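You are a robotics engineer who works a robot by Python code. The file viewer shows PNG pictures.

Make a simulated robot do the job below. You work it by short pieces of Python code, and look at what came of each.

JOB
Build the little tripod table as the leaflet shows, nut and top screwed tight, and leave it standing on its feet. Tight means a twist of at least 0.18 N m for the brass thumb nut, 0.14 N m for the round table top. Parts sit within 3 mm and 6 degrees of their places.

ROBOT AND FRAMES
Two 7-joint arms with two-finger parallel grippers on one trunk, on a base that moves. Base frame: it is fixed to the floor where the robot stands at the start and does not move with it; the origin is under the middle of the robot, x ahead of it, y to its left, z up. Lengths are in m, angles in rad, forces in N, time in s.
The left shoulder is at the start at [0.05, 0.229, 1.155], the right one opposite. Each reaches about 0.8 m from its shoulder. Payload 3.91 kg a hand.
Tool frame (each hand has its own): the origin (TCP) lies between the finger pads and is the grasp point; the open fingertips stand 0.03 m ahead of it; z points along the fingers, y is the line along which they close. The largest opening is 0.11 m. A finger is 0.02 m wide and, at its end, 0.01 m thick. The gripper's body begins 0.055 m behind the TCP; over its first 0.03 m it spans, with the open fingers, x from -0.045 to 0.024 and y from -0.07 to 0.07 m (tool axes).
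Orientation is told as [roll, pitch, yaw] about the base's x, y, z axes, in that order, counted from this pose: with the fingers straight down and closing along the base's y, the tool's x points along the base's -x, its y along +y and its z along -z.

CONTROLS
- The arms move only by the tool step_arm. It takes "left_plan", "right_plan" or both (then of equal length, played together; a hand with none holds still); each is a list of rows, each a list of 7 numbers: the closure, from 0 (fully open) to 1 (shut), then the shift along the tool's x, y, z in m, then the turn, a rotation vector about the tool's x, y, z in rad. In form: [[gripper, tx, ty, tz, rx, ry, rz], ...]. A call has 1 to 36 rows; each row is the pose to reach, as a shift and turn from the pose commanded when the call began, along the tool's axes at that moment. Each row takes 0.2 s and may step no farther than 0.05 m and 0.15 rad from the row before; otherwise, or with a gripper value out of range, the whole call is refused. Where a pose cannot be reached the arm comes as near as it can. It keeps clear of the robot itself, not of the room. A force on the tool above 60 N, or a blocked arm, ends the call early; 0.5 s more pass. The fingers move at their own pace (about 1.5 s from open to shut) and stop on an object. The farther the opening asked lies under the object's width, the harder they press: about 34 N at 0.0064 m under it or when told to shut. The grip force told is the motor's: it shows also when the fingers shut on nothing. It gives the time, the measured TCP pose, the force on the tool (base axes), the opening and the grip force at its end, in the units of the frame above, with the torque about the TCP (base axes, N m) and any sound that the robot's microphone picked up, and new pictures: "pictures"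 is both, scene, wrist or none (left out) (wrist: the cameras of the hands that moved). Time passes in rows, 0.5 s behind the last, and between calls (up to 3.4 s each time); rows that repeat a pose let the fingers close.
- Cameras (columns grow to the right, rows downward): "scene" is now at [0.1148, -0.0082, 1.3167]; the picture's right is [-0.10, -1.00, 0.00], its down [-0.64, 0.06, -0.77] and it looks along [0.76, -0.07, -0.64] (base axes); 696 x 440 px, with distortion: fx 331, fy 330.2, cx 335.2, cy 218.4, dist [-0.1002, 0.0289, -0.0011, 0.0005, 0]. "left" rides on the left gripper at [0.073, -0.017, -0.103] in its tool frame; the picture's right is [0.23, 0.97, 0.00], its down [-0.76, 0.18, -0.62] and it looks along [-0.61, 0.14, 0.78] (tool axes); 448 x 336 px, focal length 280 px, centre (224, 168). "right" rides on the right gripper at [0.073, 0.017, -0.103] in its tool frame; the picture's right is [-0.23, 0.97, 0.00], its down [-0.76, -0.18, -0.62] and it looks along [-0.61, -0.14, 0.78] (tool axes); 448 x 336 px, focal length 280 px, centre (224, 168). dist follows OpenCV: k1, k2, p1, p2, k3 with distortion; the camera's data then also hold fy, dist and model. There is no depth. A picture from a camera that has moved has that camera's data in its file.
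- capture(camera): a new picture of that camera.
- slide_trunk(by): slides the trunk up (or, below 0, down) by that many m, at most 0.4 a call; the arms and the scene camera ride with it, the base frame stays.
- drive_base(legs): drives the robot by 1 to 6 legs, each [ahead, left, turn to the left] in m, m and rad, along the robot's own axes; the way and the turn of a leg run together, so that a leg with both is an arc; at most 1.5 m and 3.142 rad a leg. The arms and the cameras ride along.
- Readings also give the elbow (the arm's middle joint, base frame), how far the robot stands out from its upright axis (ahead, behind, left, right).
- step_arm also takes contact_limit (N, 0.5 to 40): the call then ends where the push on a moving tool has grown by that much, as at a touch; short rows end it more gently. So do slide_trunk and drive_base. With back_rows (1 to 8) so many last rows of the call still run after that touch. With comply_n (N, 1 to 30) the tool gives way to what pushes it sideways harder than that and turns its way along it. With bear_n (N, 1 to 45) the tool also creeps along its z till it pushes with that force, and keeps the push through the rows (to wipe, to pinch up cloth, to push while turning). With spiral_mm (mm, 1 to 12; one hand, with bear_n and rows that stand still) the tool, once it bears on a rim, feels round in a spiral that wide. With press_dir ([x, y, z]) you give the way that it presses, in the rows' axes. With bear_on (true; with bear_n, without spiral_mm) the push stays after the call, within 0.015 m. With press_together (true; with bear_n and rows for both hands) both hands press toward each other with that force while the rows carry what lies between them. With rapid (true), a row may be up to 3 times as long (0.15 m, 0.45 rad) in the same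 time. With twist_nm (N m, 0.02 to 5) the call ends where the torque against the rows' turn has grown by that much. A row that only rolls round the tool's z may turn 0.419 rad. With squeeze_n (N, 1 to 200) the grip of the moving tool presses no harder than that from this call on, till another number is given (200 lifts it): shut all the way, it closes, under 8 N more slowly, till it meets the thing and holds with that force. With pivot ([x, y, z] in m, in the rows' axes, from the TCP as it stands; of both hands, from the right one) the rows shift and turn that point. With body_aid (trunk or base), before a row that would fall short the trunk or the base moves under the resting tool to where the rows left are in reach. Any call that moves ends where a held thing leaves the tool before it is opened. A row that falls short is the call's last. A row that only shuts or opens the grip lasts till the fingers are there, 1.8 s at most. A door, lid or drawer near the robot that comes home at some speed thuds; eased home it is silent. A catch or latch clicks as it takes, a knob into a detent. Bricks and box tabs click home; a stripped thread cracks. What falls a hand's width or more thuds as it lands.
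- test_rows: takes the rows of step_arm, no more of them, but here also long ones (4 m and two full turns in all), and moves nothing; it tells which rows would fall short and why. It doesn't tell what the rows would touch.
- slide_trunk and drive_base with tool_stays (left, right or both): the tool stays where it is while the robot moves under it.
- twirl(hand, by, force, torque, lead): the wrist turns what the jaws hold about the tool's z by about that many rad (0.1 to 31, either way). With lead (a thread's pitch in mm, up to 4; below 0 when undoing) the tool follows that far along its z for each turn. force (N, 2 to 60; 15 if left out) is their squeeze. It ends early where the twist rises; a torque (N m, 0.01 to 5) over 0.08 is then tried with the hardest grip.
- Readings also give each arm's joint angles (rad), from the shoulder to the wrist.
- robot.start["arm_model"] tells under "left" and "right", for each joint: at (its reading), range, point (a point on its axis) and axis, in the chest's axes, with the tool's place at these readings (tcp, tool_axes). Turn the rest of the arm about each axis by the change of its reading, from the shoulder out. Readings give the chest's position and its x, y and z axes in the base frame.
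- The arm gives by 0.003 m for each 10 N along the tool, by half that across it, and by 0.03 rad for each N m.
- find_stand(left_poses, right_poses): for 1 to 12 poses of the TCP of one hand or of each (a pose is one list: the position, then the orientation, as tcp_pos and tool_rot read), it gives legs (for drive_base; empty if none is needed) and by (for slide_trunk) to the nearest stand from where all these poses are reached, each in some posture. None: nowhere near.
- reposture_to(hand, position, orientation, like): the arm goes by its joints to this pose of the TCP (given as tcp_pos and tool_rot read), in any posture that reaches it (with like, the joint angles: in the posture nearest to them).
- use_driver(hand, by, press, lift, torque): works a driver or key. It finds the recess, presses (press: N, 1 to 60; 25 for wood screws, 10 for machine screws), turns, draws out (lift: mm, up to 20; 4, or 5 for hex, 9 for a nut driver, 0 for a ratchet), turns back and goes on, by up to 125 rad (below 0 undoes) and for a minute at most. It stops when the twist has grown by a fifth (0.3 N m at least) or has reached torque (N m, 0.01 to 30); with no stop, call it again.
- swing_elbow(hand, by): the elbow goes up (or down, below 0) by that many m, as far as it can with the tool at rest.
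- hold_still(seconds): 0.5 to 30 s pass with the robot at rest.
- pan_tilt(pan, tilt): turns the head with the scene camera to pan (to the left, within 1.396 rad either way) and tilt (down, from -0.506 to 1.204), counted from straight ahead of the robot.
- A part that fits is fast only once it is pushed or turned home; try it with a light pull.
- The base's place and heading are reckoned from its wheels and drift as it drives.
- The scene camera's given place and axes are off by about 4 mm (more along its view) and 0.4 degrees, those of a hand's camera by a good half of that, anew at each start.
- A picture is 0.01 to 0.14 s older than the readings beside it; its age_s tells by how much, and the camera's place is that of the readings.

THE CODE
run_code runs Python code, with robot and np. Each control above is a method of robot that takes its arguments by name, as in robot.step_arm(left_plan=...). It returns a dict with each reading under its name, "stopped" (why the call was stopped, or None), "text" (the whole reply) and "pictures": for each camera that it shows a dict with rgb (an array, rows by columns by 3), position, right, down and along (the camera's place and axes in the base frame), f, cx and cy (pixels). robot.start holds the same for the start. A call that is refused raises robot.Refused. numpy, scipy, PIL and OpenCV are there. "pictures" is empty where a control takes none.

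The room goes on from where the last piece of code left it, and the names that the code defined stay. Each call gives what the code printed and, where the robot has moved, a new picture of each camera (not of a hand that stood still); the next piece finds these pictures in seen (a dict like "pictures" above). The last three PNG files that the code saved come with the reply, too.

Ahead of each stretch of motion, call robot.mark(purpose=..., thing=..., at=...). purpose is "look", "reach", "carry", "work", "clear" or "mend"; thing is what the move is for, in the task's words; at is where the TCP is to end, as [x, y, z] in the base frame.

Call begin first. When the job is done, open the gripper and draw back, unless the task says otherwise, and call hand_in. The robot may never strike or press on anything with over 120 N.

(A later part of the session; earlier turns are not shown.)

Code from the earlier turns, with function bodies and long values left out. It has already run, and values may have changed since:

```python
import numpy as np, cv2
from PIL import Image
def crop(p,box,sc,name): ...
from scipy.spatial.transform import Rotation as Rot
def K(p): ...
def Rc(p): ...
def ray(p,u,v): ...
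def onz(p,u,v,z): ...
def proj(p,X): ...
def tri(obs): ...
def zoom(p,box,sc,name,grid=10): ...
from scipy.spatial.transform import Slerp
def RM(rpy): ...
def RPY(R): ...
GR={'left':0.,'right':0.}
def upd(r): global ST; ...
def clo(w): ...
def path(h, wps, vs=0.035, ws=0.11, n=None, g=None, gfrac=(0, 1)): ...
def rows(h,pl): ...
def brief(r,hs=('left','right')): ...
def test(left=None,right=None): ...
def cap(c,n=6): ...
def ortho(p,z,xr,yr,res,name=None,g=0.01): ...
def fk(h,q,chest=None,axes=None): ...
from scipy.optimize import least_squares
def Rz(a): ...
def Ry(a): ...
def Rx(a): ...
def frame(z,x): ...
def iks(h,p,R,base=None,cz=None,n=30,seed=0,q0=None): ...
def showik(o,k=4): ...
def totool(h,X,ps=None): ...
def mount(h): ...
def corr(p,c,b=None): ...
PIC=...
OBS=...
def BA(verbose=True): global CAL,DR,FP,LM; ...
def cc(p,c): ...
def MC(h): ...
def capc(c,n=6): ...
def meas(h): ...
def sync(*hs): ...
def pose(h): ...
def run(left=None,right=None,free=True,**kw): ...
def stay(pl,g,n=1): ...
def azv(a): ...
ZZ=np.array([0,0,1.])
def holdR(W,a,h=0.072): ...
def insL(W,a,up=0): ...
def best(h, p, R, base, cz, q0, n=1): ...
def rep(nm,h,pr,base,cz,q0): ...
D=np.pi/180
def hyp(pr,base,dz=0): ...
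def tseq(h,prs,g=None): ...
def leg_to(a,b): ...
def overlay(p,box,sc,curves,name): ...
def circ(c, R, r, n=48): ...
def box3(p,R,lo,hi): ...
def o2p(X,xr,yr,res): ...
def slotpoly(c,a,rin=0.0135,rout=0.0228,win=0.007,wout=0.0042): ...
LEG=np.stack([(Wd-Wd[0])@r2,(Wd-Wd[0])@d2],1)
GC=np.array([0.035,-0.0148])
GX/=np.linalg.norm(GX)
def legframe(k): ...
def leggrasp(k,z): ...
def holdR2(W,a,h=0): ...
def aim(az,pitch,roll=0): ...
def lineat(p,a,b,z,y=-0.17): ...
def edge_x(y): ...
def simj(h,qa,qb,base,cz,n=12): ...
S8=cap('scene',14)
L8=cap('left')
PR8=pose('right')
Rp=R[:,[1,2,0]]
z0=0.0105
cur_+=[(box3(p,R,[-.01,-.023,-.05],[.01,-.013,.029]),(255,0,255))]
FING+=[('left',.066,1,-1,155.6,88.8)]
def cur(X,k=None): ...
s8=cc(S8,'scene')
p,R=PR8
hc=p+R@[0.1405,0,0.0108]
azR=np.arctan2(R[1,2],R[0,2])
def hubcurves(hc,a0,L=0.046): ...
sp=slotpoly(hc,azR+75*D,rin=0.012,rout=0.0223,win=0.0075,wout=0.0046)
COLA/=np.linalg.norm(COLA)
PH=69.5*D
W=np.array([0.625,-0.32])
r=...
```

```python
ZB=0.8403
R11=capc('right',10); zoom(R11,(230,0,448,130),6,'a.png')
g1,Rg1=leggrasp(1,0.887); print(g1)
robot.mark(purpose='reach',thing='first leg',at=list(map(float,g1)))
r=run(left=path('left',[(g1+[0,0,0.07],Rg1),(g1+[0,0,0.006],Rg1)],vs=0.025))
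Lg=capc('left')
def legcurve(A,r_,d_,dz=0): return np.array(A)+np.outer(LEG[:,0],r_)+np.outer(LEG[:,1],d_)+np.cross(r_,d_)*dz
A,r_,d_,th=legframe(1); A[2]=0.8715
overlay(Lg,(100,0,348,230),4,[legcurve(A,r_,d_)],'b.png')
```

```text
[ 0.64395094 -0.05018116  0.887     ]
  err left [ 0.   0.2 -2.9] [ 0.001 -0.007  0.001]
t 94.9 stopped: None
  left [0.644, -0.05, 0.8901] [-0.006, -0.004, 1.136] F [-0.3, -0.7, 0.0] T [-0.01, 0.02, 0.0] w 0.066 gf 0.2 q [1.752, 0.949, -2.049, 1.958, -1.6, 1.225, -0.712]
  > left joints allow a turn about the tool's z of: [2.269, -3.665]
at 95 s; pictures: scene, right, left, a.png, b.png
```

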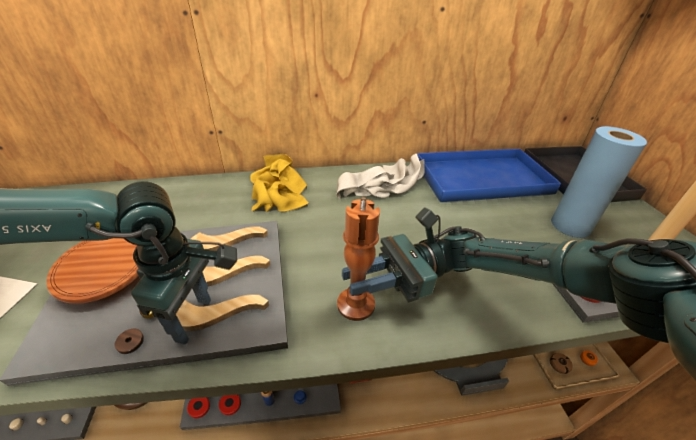

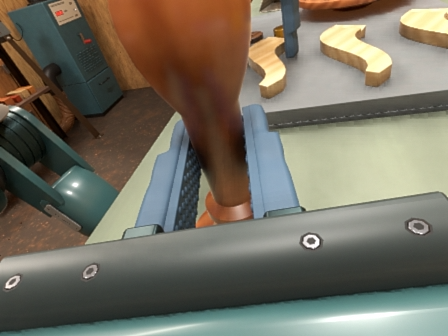

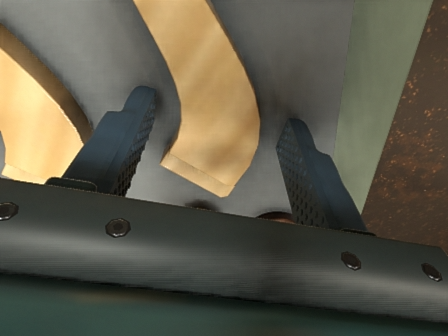

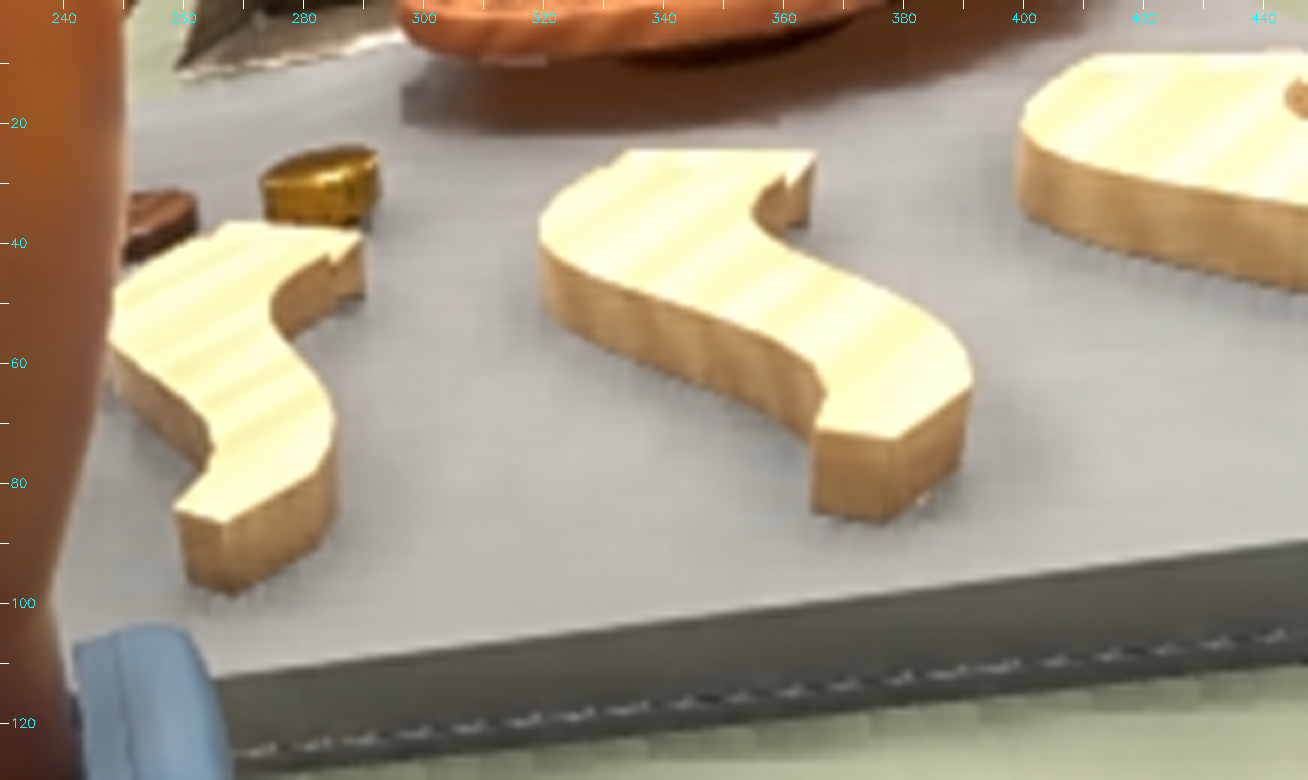

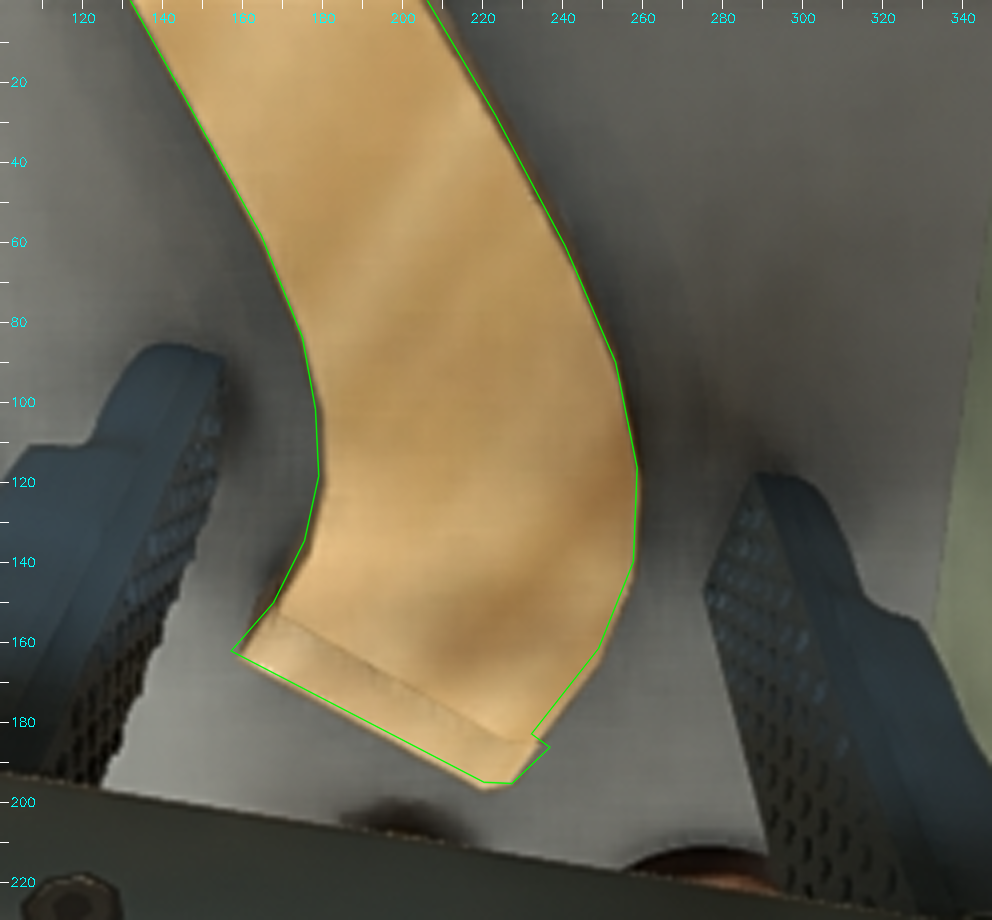

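```python
p,R=pose('left'); pe=p.copy(); pe[2]=0.882
pl=path('left',[(pe,Rg1)],n=5); g=GR['left']
pl+=[(g,pe+[0,0,.0012],Rg1),(1.0,pe+[0,0,.0012],Rg1)]
r=run(left=pl,contact_limit=2.5,back_rows=2)
Lh=cap('left',8)
```

```text
err left [0.2 0.3 6.5] [ 0.003 -0.001  0.002]
t 97.4 stopped: None
  left [0.6442, -0.0498, 0.8897] [0.0, -0.003, 1.137] F [-0.3, 0.3, 0.3] T [-0.01, 0.05, 0.02] w 0.0416 gf 33.9 q [1.749, 0.948, -2.046, 1.953, -1.597, 1.229, -0.716]
  > left joints allow a turn about the tool's z of: [2.269, -3.665]
  > a touch in row 4; it went on from row 6
at 97 s; pictures: scene, left
```

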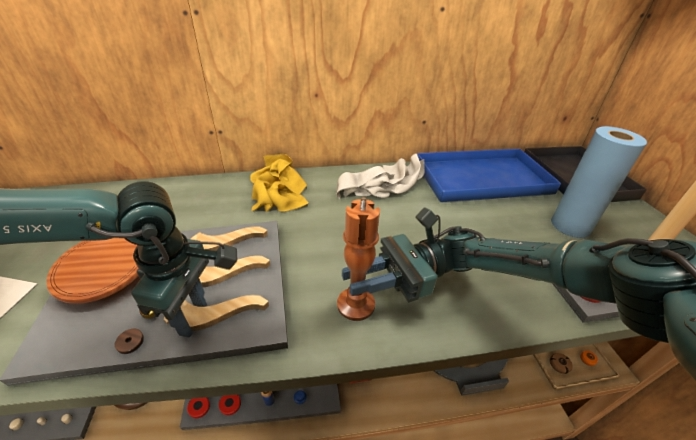

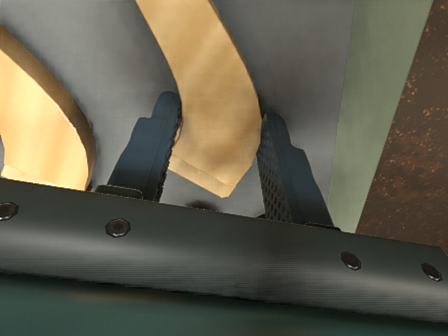

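```python
def toolpic(P,h):
    m=MC(h); m['rgb']=P['rgb']; return m
def legpose(x,y,th,z=0.0182):
    # leg frame in tool coordinates: A, r, d (top face at tool z)
    r_=Rz(th)@np.array([GX[0],GX[1],0]); d_=Rz(th)@np.array([GX[1],-GX[0],0])
    return np.array([x,y,z])-GC[0]*r_-GC[1]*d_,r_,d_
T1=toolpic(Lh,'left')
A,r_,d_=legpose(0,0,0); print(A,r_,d_,np.cross(d_,r_))
overlay(T1,(130,0,310,215),5,[legcurve(A,r_,d_)],'a.png')
S9=cap('scene',14); s9=cc(S9,'scene'); p,R=pose('right'); hc=p+R@[0.1405,0,0.0108]; azR=np.arctan2(R[1,2],R[0,2]); print(hc,azR/D)
def hubov(P,hc,a0,box,sc,name,extra=[],ks=(0,)):
    cs=hubcurves(hc,a0)
    for k in ks:
        sp=slotpoly(hc,a0+k*120*D,rin=0.012,rout=0.0223,win=0.0075,wout=0.0043); cs+=[np.array([sp[i],sp[i]-[0,0,.045]]) for i in(0,3)]
    cs.append(circ(hc-[0,0,.045],np.eye(3),.0228))
    overlay(P,box,sc,cs+extra,name)
hubov(s9,hc,azR+PH,(335,185,390,255),16,'b.png')
```

```text
[-0.02650871 -0.02722735  0.0182    ] [0.92156002 0.38823593 0.        ] [ 0.38823593 -0.92156002  0.        ] [-0.  0.  1.]
[ 0.62556872 -0.32025808  1.04866024] 95.36351384443444
at 97 s; pictures: a.png, b.png
```

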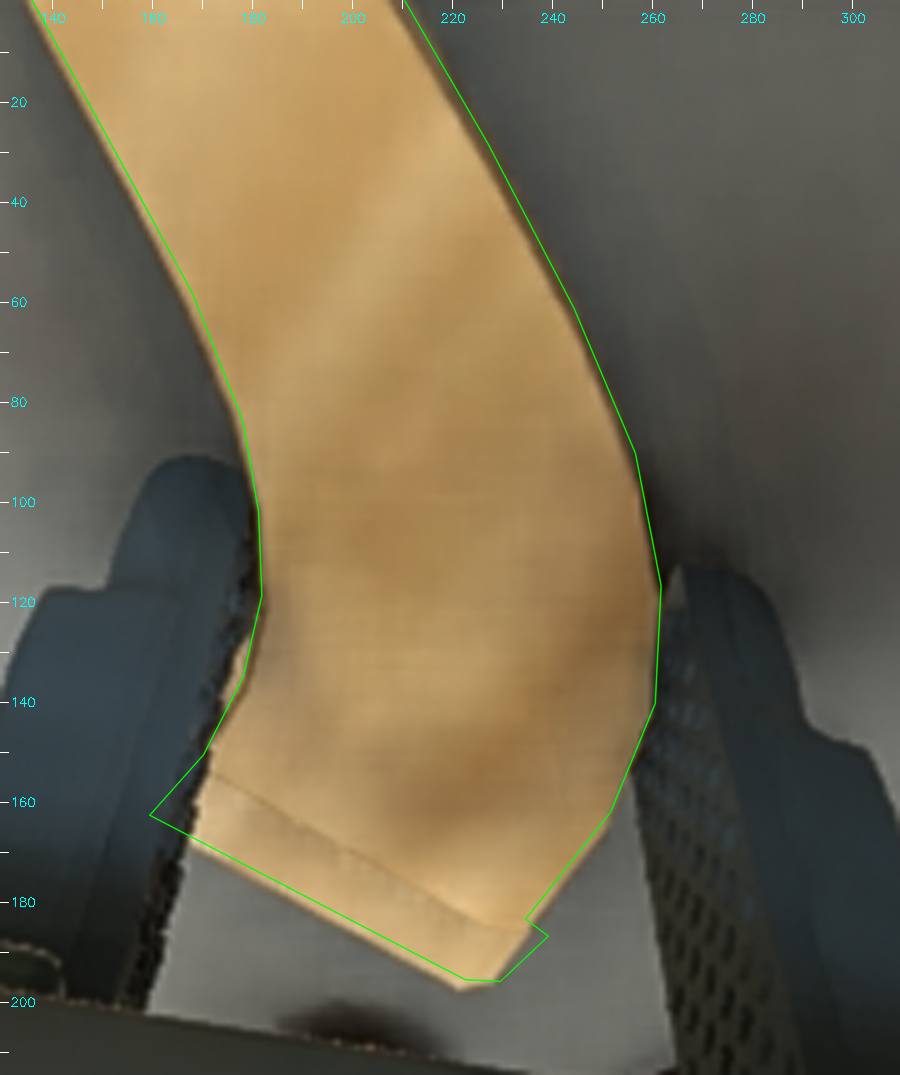

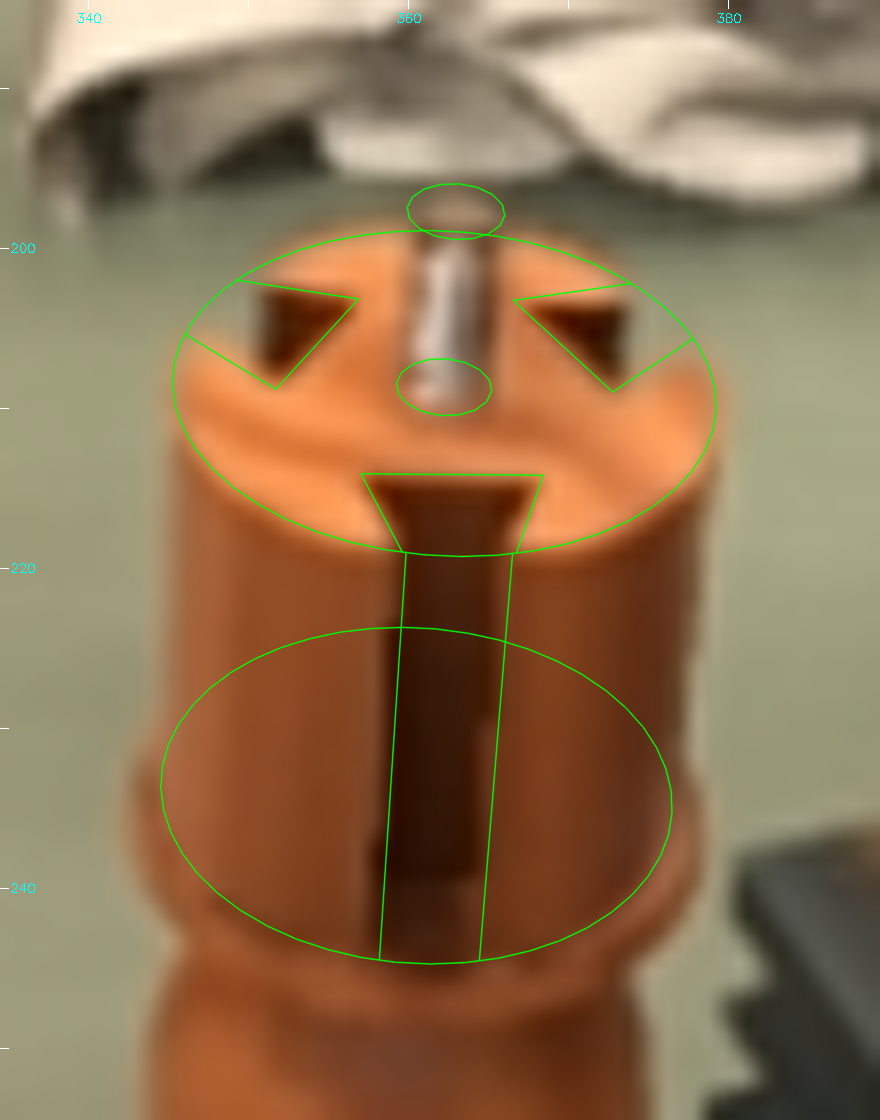

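```python
PH=67.2*D
def segdist(P,C):
    a=C[:-1];b=C[1:];out=[]
    for p_ in P:
        t=np.clip(((p_-a)*(b-a)).sum(1)/((b-a)**2).sum(1),0,1); d=p_-(a+t[:,None]*(b-a)); i=np.argmin((d**2).sum(1)); e=b[i]-a[i]
        out.append((d[i][0]*e[1]-d[i][1]*e[0])/np.linalg.norm(e))
    return np.array(out)
def fitleg(T,P,z=0.0182):
    so=least_squares(lambda x:segdist(np.array(P,float),proj(T,legcurve(*legpose(*x,z)))),[0,0,0],x_scale=[.001,.001,.02],diff_step=None)
    print('leg fit',so.x.round(4),so.fun.round(1)); return so.x
LP=fitleg(T1,[(168,168.7),(190,180.5),(219,196),(232,190.5),(241.5,62),(255.5,92),(260.5,125),(166,59),(176.8,85),(142,12),(213,10),(243,176)])
overlay(T1,(130,0,310,215),5,[legcurve(*legpose(*LP))],'a.png')
TH=0.012
def inspose(hc,a,LP,up,z=0.0182,dr=0,dn=0,rin=0.0125):
    A,r_,d_=legpose(*LP,z); A=A+np.array([0,0,TH/2]); Lm=np.array([r_,np.cross(d_,r_),d_]).T
    rr=azv(a); nn=np.cross(ZZ,rr); R=np.array([rr,nn,ZZ]).T@Lm.T
    return np.array(hc)+rr*(rin+dr)+nn*dn+ZZ*up-R@A,R
a1=azR+PH; pi_,Ri=inspose(hc,a1,LP,0.045+0.010); print(pi_,np.arctan2(Ri[1,2],Ri[0,2])/D)
def carryleg(pi_,Ri):
    p,R=pose('left'); sl=Slerp([0,1],Rot.from_matrix([R,Ri]))
    back=pi_-Ri[:,2]*0.07+[0,0,0.008]
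    return path('left',[(p+[0,0,0.035],R),((p+back)/2+[0,0.02,0.03],sl(0.5).as_matrix()),(back,Ri),(pi_,Ri)],vs=0.025,ws=0.11)
pl=carryleg(pi_,Ri); print(len(pl)); tr=test(left=pl)
tseq('left',[(p_,R_) for g_,p_,R_ in pl[::2]]+[inspose(hc,a1,LP,0)])
```

```text
leg fit [-0.0014 -0.0002  0.0075] [-0.4 -0.2  0.1 -2.3 -0.6  0.5  0.4  0.5  0.2 -0.8 -0.7  2. ]
[ 0.58618117 -0.28252166  1.08924411] -107.43648615556555
22
every row is in reach
every row is in reach
at 97 s; pictures: scene, a.png
```

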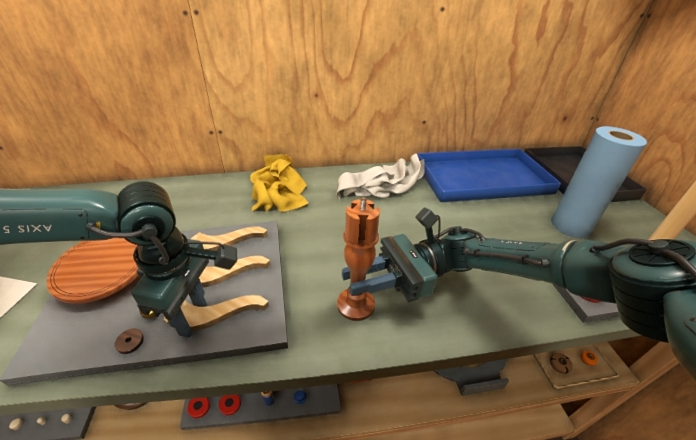

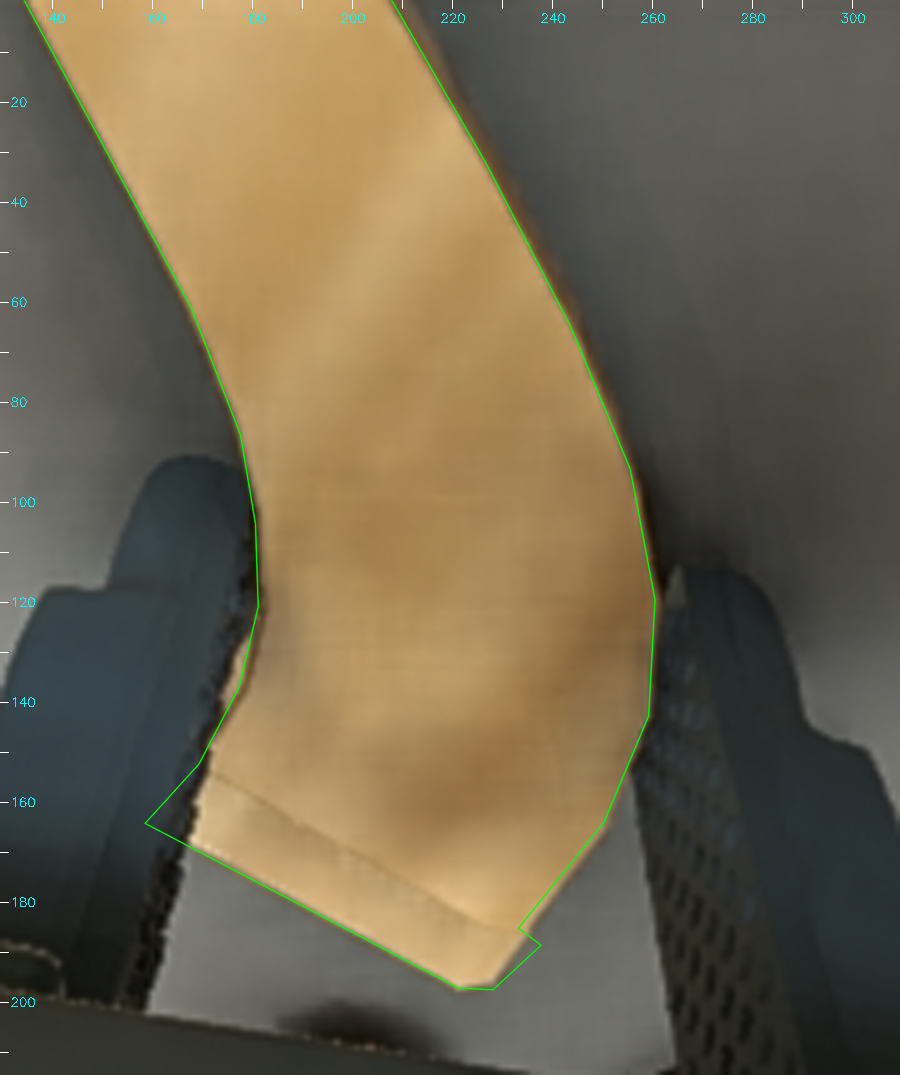

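```python
robot.mark(purpose='carry',thing='first leg',at=list(map(float,inspose(hc,a1,LP,0)[0])))
r=run(left=pl); print(r['left_elbow'],r['chest position'],r['right_tcp_pos'],r['right_wrist_force'])
def legworld(LP,z=0.0182,ps=None):
    p,R=ps or pose('left'); A,r_,d_=legpose(*LP,z); return [p+legcurve(A,r_,d_)@R.T,p+legcurve(A+[0,0,TH],r_,d_)@R.T]
def look_ins(hc,a,LP,lbox=(150,120,330,240),sbox=(300,130,400,260)):
    Ln=cap('left',8); Sn=cap('scene',10); T=toolpic(Ln,'left'); p,R=pose('left')
    Lw=dict(T); Lw.update(position=p+R@T['position'],right=R@T['right'],down=R@T['down'],along=R@T['along'])
    ex=[(c,(255,0,255)) for c in legworld(LP)]
    hubov(Lw,hc,a,lbox,6,'a.png',ex); hubov(cc(Sn,'scene'),hc,a,sbox,9,'b.png',ex); zoom(Lw,lbox,6,'c.png'); return Lw,cc(Sn,'scene')
Lw,Sw=look_ins(hc,a1,LP)
```

```text
err left [0.5 0.7 2.9] [-0.002  0.003  0.002]
t 102.1 stopped: None
  left [0.5867, -0.2818, 1.0921] [-1.574, 0.408, -0.304] F [-0.2, -0.1, -1.3] T [0.04, 0.01, 0.03] w 0.0416 gf 33.8 q [1.204, 0.831, -1.328, 1.897, -0.314, 0.541, -2.651]
  > left joints allow a turn about the tool's z of: [1.047, -6.283]
[0.553, 0.1863, 1.0811] [0.1733, -0.1619, 1.158] [0.6266, -0.3303, 0.9081] [0.9, 0.1, -0.7]
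at 102 s; pictures: scene, left, a.png, b.png, c.png
```

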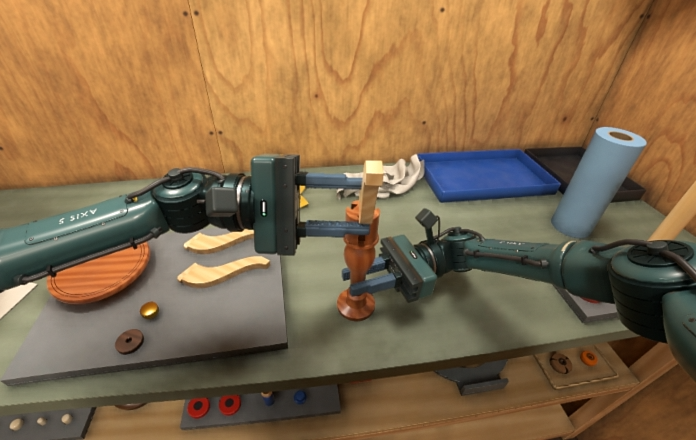

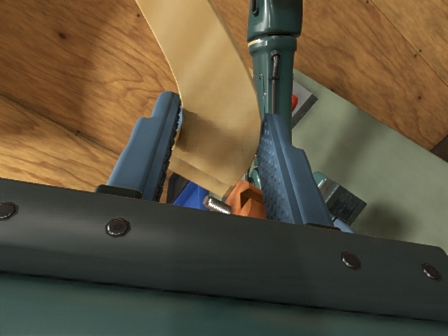

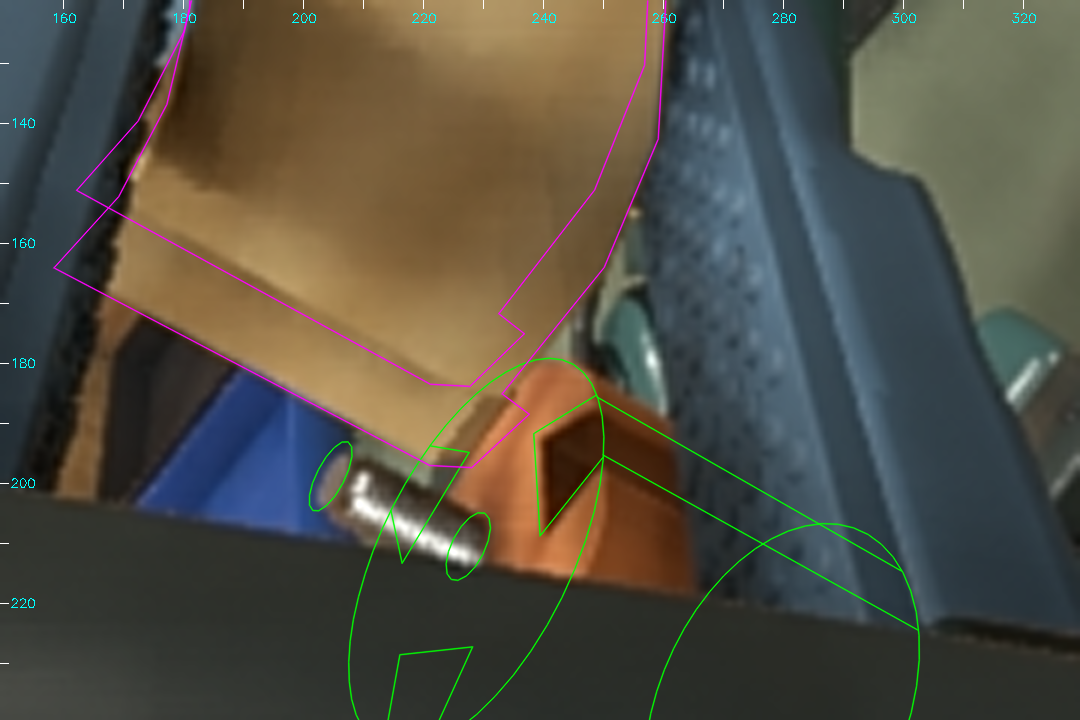

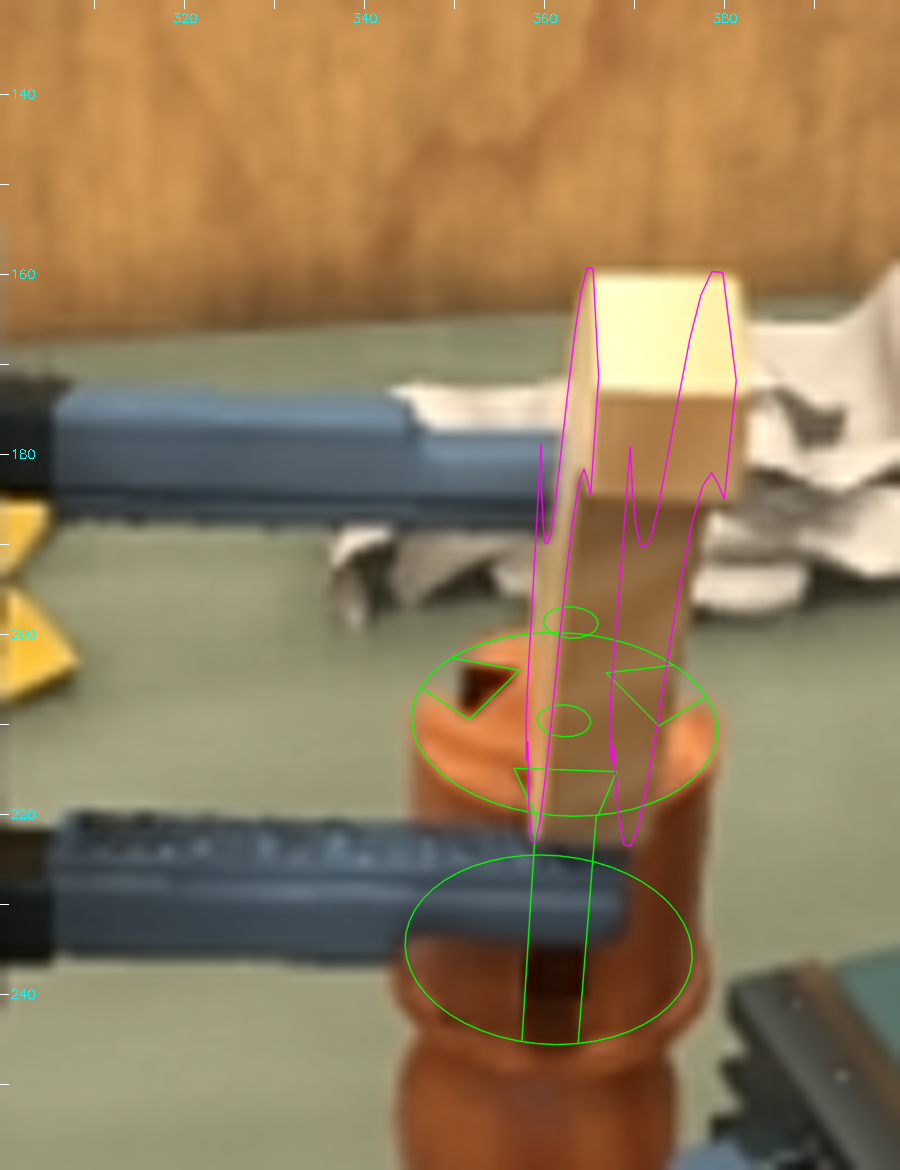

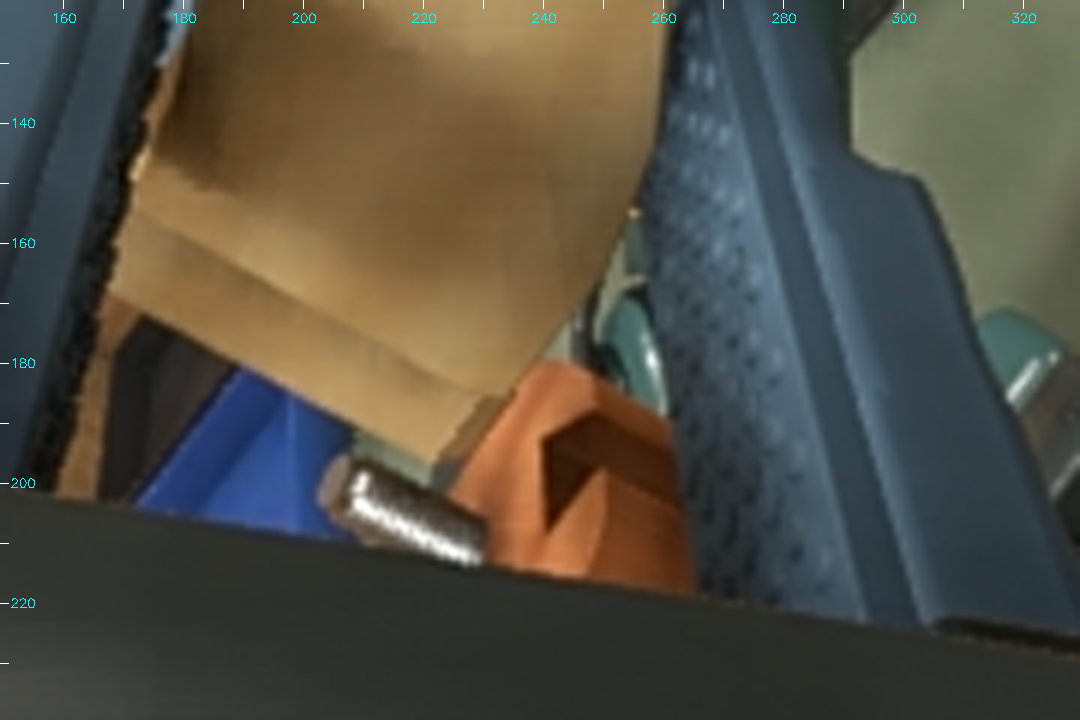

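```python
TH=0.0137
A,r_,d_=legpose(*LP)
for uv in[(171,153.5),(200,169.5),(228,185.5),(168,168.7),(190,180.5),(221,197),(228,196),(235.5,185.5)]:
    X=onz(T1,*uv,0.0182); print(uv,round((X-A)@r_,4),round((X-A)@d_,4))
def fithub(Lw,hc,a,obs,dn):
    rr=azv(a);nn=np.cross(ZZ,rr)
    def f(x):
        c=hc+rr*x[0]+nn*dn+ZZ*x[1]; o=[]
        for (r0,n0,z0),uv in obs: o+=list(proj(Lw,c+rr*r0+nn*n0+ZZ*z0)[0]-uv)
        return np.array(o)
    so=least_squares(f,[0,0],x_scale=.001); print('dn',dn,'dr,dz',(so.x*1000).round(1),so.fun.round(1)); return so.x
obs=[((.0223,.0045,0),(249.5,188)),((.0223,-.0045,0),(250.3,197.3)),((.012,.007,0),(240,193.3)),((.012,-.007,0),(240.3,208.3)),((0,0,.017),(205.5,200.5))]
for dn in(0,-.0005,-.001): fithub(Lw,hc,a1,obs,dn)
p,R=pose('left'); print(p-pi_)
```

```text
(171, 153.5) 0.0101 -0.0019
(200, 169.5) 0.0101 -0.0201
(228, 185.5) 0.0098 -0.0395
(168, 168.7) 0.0002 -0.0057
(190, 180.5) 0.0001 -0.0199
(221, 197) -0.0 -0.0417
(228, 196) 0.0031 -0.0445
(235.5, 185.5) 0.0123 -0.0429
dn 0 dr,dz [-0.7 -1. ] [-0.1 -1.3  0.2 -0.4 -1.   0.2 -0.3  1.2  1.1  0.3]
dn -0.0005 dr,dz [-0.3 -0.7] [-0.  -1.3  0.3 -0.4 -1.   0.2 -0.3  1.2  0.9  0.3]
dn -0.001 dr,dz [ 0.1 -0.4] [ 0.  -1.3  0.3 -0.4 -1.   0.2 -0.2  1.3  0.8  0.3]
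[0.00015565 0.0002165  0.00085677]
at 102 s; pictures: none, as the robot has not moved
```

```python
DN=-0.0007
pa,Ra=inspose(hc,a1,LP,0.045+0.005,dn=DN); pb,_=inspose(hc,a1,LP,-0.004,dn=DN)
robot.mark(purpose='work',thing='first leg',at=list(map(float,pb)))
r=run(left=path('left',[(pa,Ra),(pb,Ra)],n=14),contact_limit=4); print('right F',r['right_wrist_force'],r['right_ft_torque'])
def upof(hc,a,LP):
    return pose('left')[0][2]-inspose(hc,a,LP,0)[0][2]
print('up',upof(hc,a1,LP))
Lw,Sw=look_ins(hc,a1,LP)
```

```text
err left [ 1.1 -0.3  6.7] [-0.005  0.001  0.002]
t 105.5 stopped: stopped in row 14 (left hand): the force on the tool changed by as much as was asked; the commanded pose now lies on the row's line, as far along as the tool got
  left [0.5877, -0.2813, 1.0369] [-1.576, 0.406, -0.304] F [0.9, -0.9, 2.0] T [-0.03, -0.07, 0.03] w 0.0416 gf 33.9 q [1.004, 0.796, -1.244, 1.843, -0.408, 0.592, -2.721]
  > left joints allow a turn about the tool's z of: [0.873, -6.283]
  > stopped in row 14 (left hand): the force on the tool changed by as much as was asked; the commanded pose now lies on the row's line, as far along as the tool got
right F [-0.7, -0.2, 0.7] [-0.05, -0.05, -0.02]
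up 0.002655890077396972
at 106 s; pictures: scene, right, left, a.png, b.png, c.png
```

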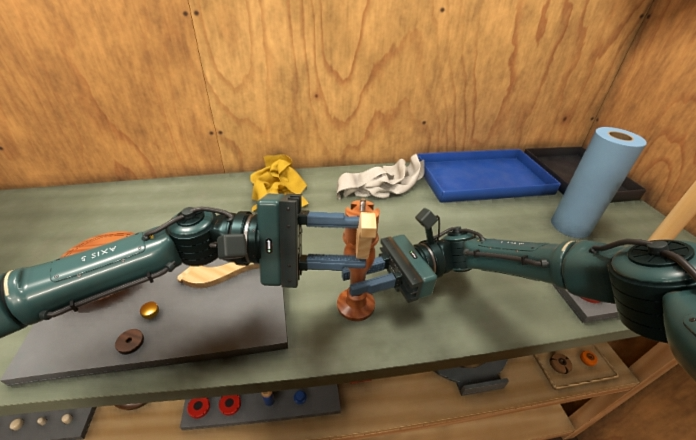

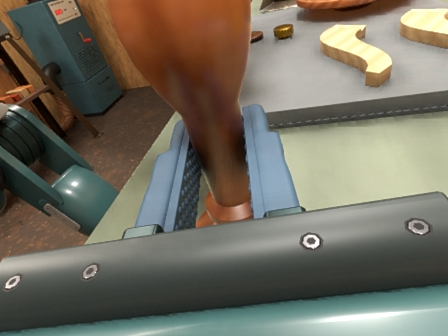

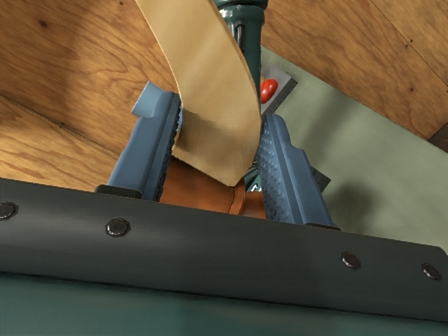

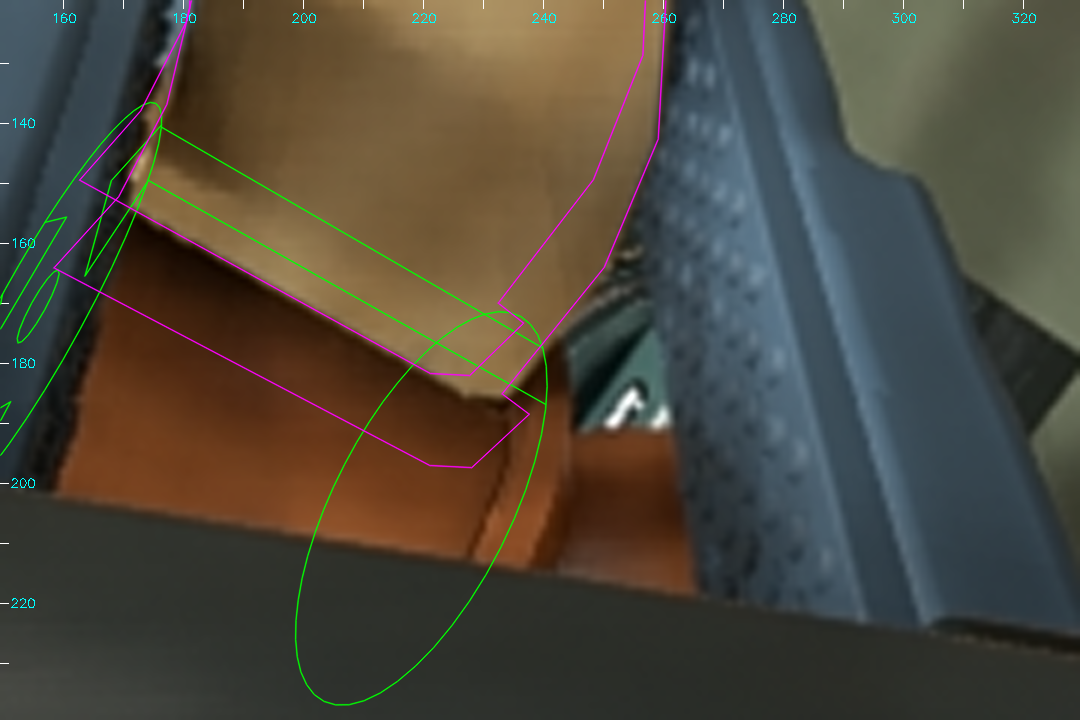

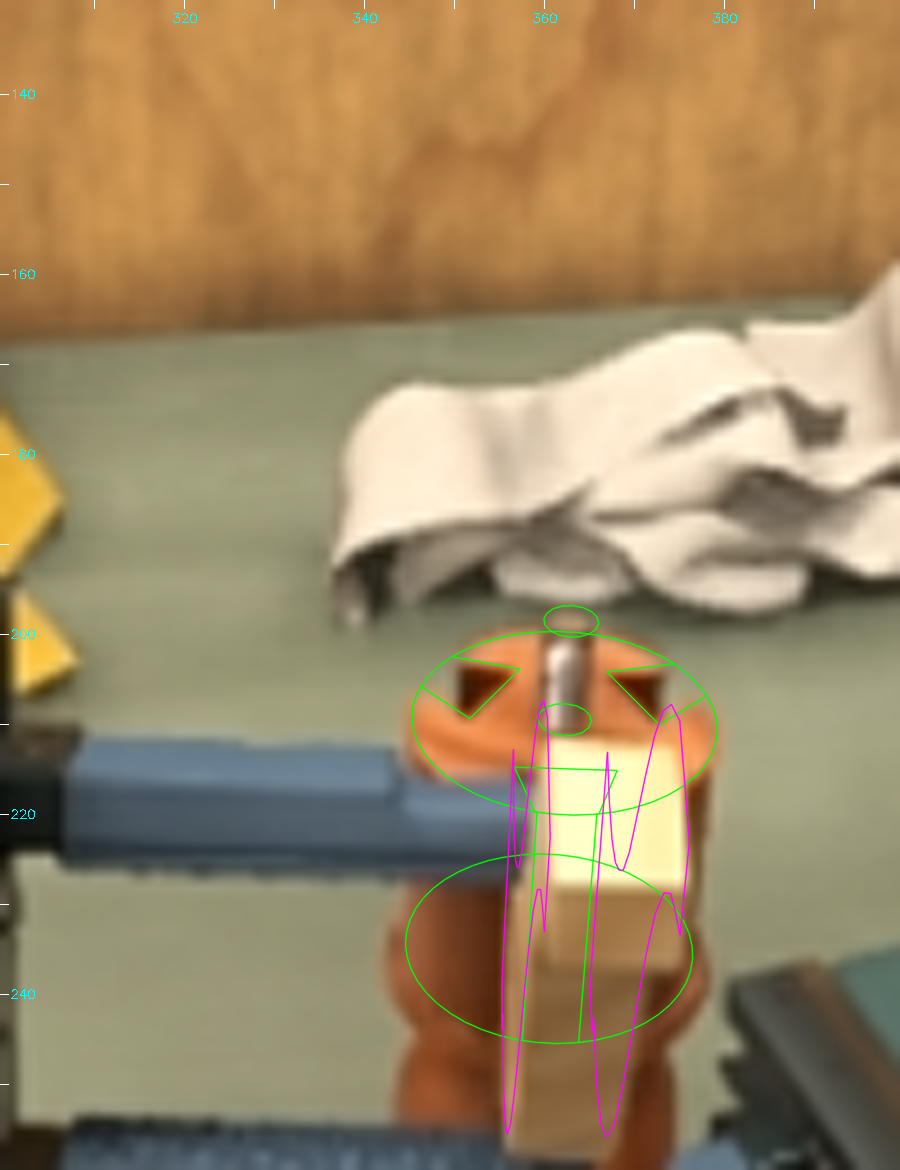

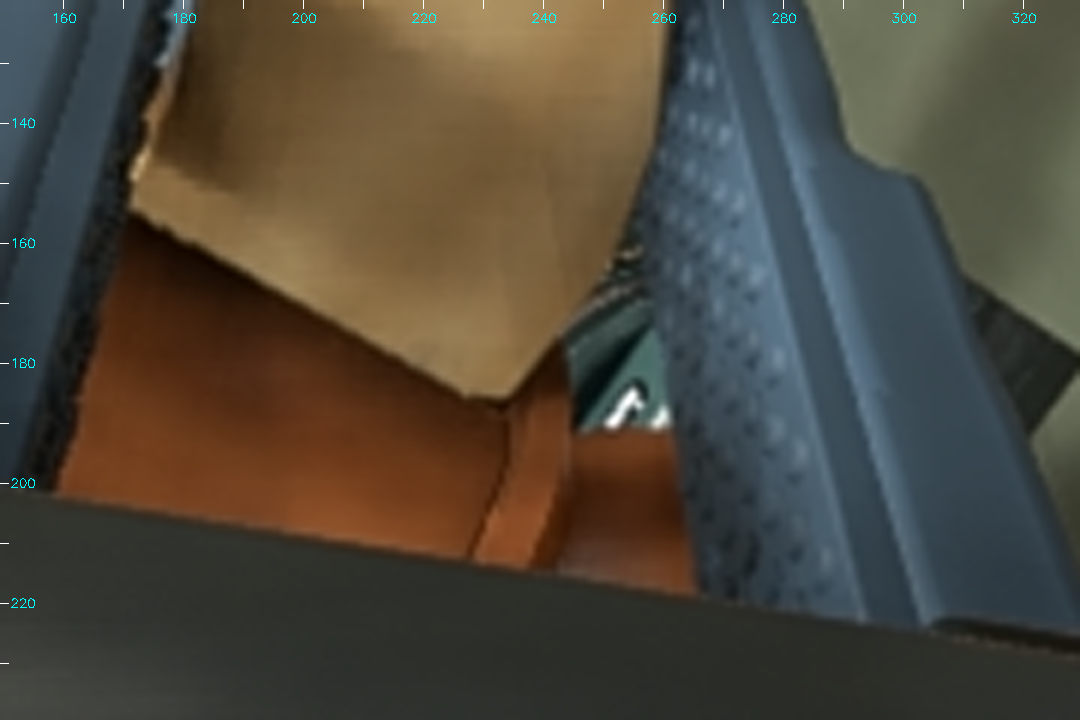

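```python
def rel(h,ds,g=None,Rs=None):
    p,R=pose(h); return [(GR[h] if g is None else g,p+np.array(d,float),R) for d in ds]
robot.mark(purpose='work',thing='first leg',at=list(map(float,pose('left')[0])))
z0=meas('left')[0][2]
r=run(left=rel('left',[[0,0,-0.001*i] for i in range(1,6)]),contact_limit=6); print('dz',meas('left')[0][2]-z0,'right',r['right_wrist_force'],r['right_ft_torque'])
La=cap('left'); 
r=run(left=rel('left',[[0,0,0.001*i] for i in(1,2,3,3,3)])); print('dz',meas('left')[0][2]-z0,'right',r['right_wrist_force'],r['right_ft_torque'])
Lb=cap('left')
Image.fromarray(np.hstack([zoom(La,(190,150,280,225),7,'a.png'),zoom(Lb,(190,150,280,225),7,'a.png')])).save('a.png')
```

```text
err left [ 0.1 -0.1  5. ] [0. 0. 0.]
t 106.9 stopped: stopped in row 4 (left hand): the force on the tool changed by as much as was asked; the commanded pose now lies on the row's line, as far along as the tool got
  left [0.5878, -0.2814, 1.0369] [-1.576, 0.406, -0.304] F [0.1, -0.9, 1.6] T [-0.03, -0.04, 0.0] w 0.0416 gf 34.6 q [1.002, 0.796, -1.241, 1.843, -0.412, 0.592, -2.719]
  > left joints allow a turn about the tool's z of: [0.873, -6.283]
  > stopped in row 4 (left hand): the force on the tool changed by as much as was asked; the commanded pose now lies on the row's line, as far along as the tool got
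dz 0.0 right [-0.3, 0.8, -0.6] [0.0, -0.06, -0.02]
  err left [-1.2 -0.1 -2.5] [0.002 0.001 0.   ]
t 108.0 stopped: None
  left [0.5866, -0.2815, 1.0374] [-1.574, 0.408, -0.303] F [0.3, 0.8, -1.0] T [0.01, 0.0, 0.01] w 0.0416 gf 33.8 q [1.011, 0.798, -1.243, 1.845, -0.412, 0.59, -2.709]
  > left joints allow a turn about the tool's z of: [0.873, -6.283]
dz 0.000500000000000167 right [0.5, 0.1, -0.3] [0.01, -0.01, 0.0]
at 108 s; pictures: scene, right, a.png
```

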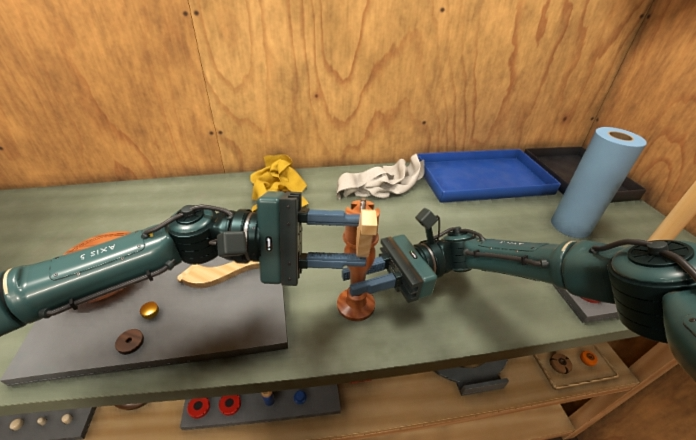

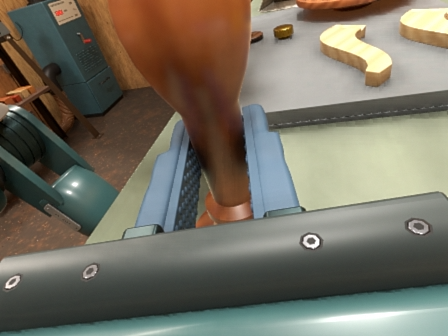

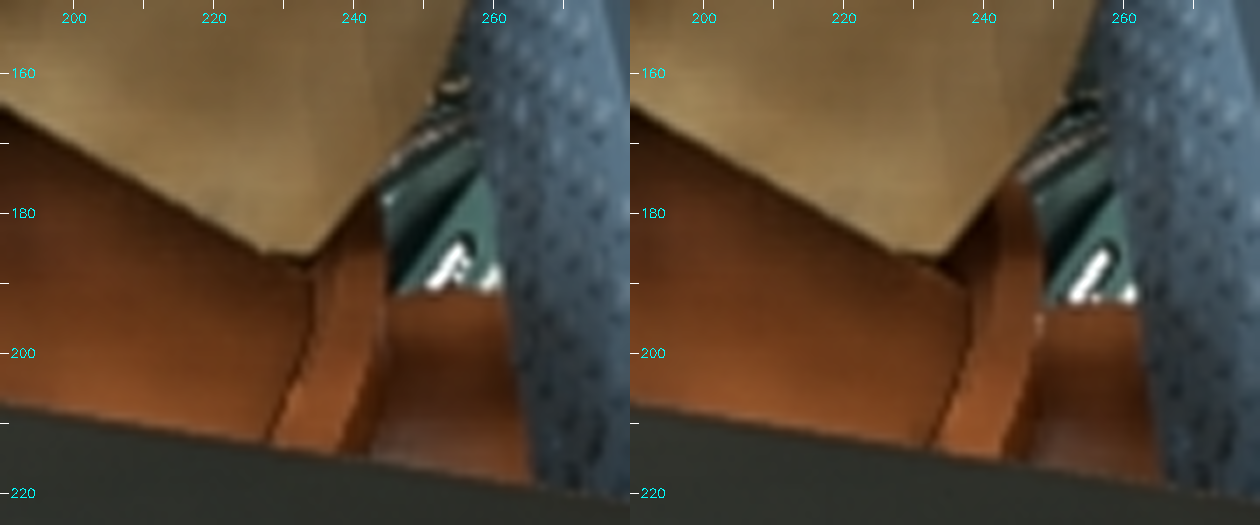

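```python
from scipy.spatial import cKDTree
def gridpts(lo,hi,st=0.012):
    ax=[np.linspace(l,h,max(2,int((h-l)/st)+1)) for l,h in zip(lo,hi)]; return np.stack(np.meshgrid(*ax),-1).reshape(-1,3)
def handpts(h,w):
    sg=1 if h=='right' else -1; e=max(0.058,w/2+0.018)
    P=[gridpts([-.045,-e,-.085],[.024,e,-.055]),gridpts([-.04,-.058,-.115],[.03,.058,-.085])]
    for s_ in(-1,1):
        P+=[gridpts([-.01,min(s_*w/2,s_*(w/2+.011)),0],[.01,max(s_*w/2,s_*(w/2+.011)),.03],.008),gridpts([-.01,min(s_*w/2,s_*(w/2+.017)),-.055],[.01,max(s_*w/2,s_*(w/2+.017)),0],.008)]
    P+=[circ([0,0,z],np.eye(3),.045,16) for z in np.arange(-.24,-.11,.015)]
    P+=[gridpts([.06,sg*.019-.022,-.145],[.108,sg*.019+.022,-.095]),gridpts([.03,-.01,-.15],[.07,.02,-.125])]
    return np.vstack(P)
LEGD=np.vstack([np.linspace(LEG[i],LEG[i+1],3,endpoint=False) for i in range(len(LEG)-1)])
def legpts(A,r_,d_):
    n_=np.cross(d_,r_); B=np.array(A)+np.outer(LEGD[:,0],r_)+np.outer(LEGD[:,1],d_); return np.vstack([B+n_*k*TH/2 for k in(-1,0,1)])
def standpts(hc,azs):
    P=[circ(hc-[0,0,z],np.eye(3),.024,16) for z in np.arange(0,.2,.01)]+[circ(hc+[0,0,z],np.eye(3),.004,6) for z in(.006,.012,.018)]
    return np.vstack(P+[legpts(hc+azv(a)*.0125,azv(a),ZZ) for a in azs])
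def heldleg(LP):
    A,r_,d_=legpose(*LP); return legpts(A+[0,0,TH/2],r_,d_)
def clear(pl,pts,obst):
    t=cKDTree(obst); return [int(1000*t.query(p+pts@R.T)[0].min()) for g,p,R in pl]
def toworld(h,pts): p,R=pose(h); return p+pts@R.T
robot.mark(purpose='work',thing='first leg',at=list(map(float,pose('left')[0]-[0,0,.003])))
r=run(left=rel('left',[[0,0,-0.0012*i] for i in range(1,7)]),contact_limit=5)
p,R=pose('left'); g2,Rg2=leggrasp(2,0.8885); go=clo(0.064)
back=p-R[:,2]*0.06; sl=Slerp([0,1],Rot.from_matrix([R,Rg2]))
pl=[(go,p,R)]; GR0=GR['left']; GR['left']=go
pl+=path('left',[(back,R),([0.66,-0.09,1.04],sl(0.45).as_matrix()),(g2+[0,0,0.07],Rg2),(g2,Rg2)],vs=0.028); GR['left']=GR0
print(len(pl),clear(pl,handpts('left',.064),standpts(hc,[a1]))); tr=test(left=pl)
```

```text
err left [-0.9  0.3  2.9] [-0.003 -0.004 -0.002]
t 109.8 stopped: stopped in row 6 (left hand): the force on the tool changed by as much as was asked; the commanded pose now lies on the row's line, as far along as the tool got
  left [0.5865, -0.2811, 1.0348] [-1.577, 0.402, -0.306] F [0.0, -0.1, 0.6] T [-0.03, -0.03, 0.02] w 0.0416 gf 33.7 q [0.995, 0.792, -1.234, 1.84, -0.414, 0.595, -2.723]
  > left joints allow a turn about the tool's z of: [0.873, -6.283]
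  > stopped in row 6 (left hand): the force on the tool changed by as much as was asked; the commanded pose now lies on the row's line, as far along as the tool got
24 [10, 10, 11, 19, 37, 54, 73, 92, 110, 130, 151, 168, 176, 184, 193, 176, 162, 153, 148, 146, 146, 146, 146, 146]
every row is in reach
at 110 s; pictures: scene, left
```

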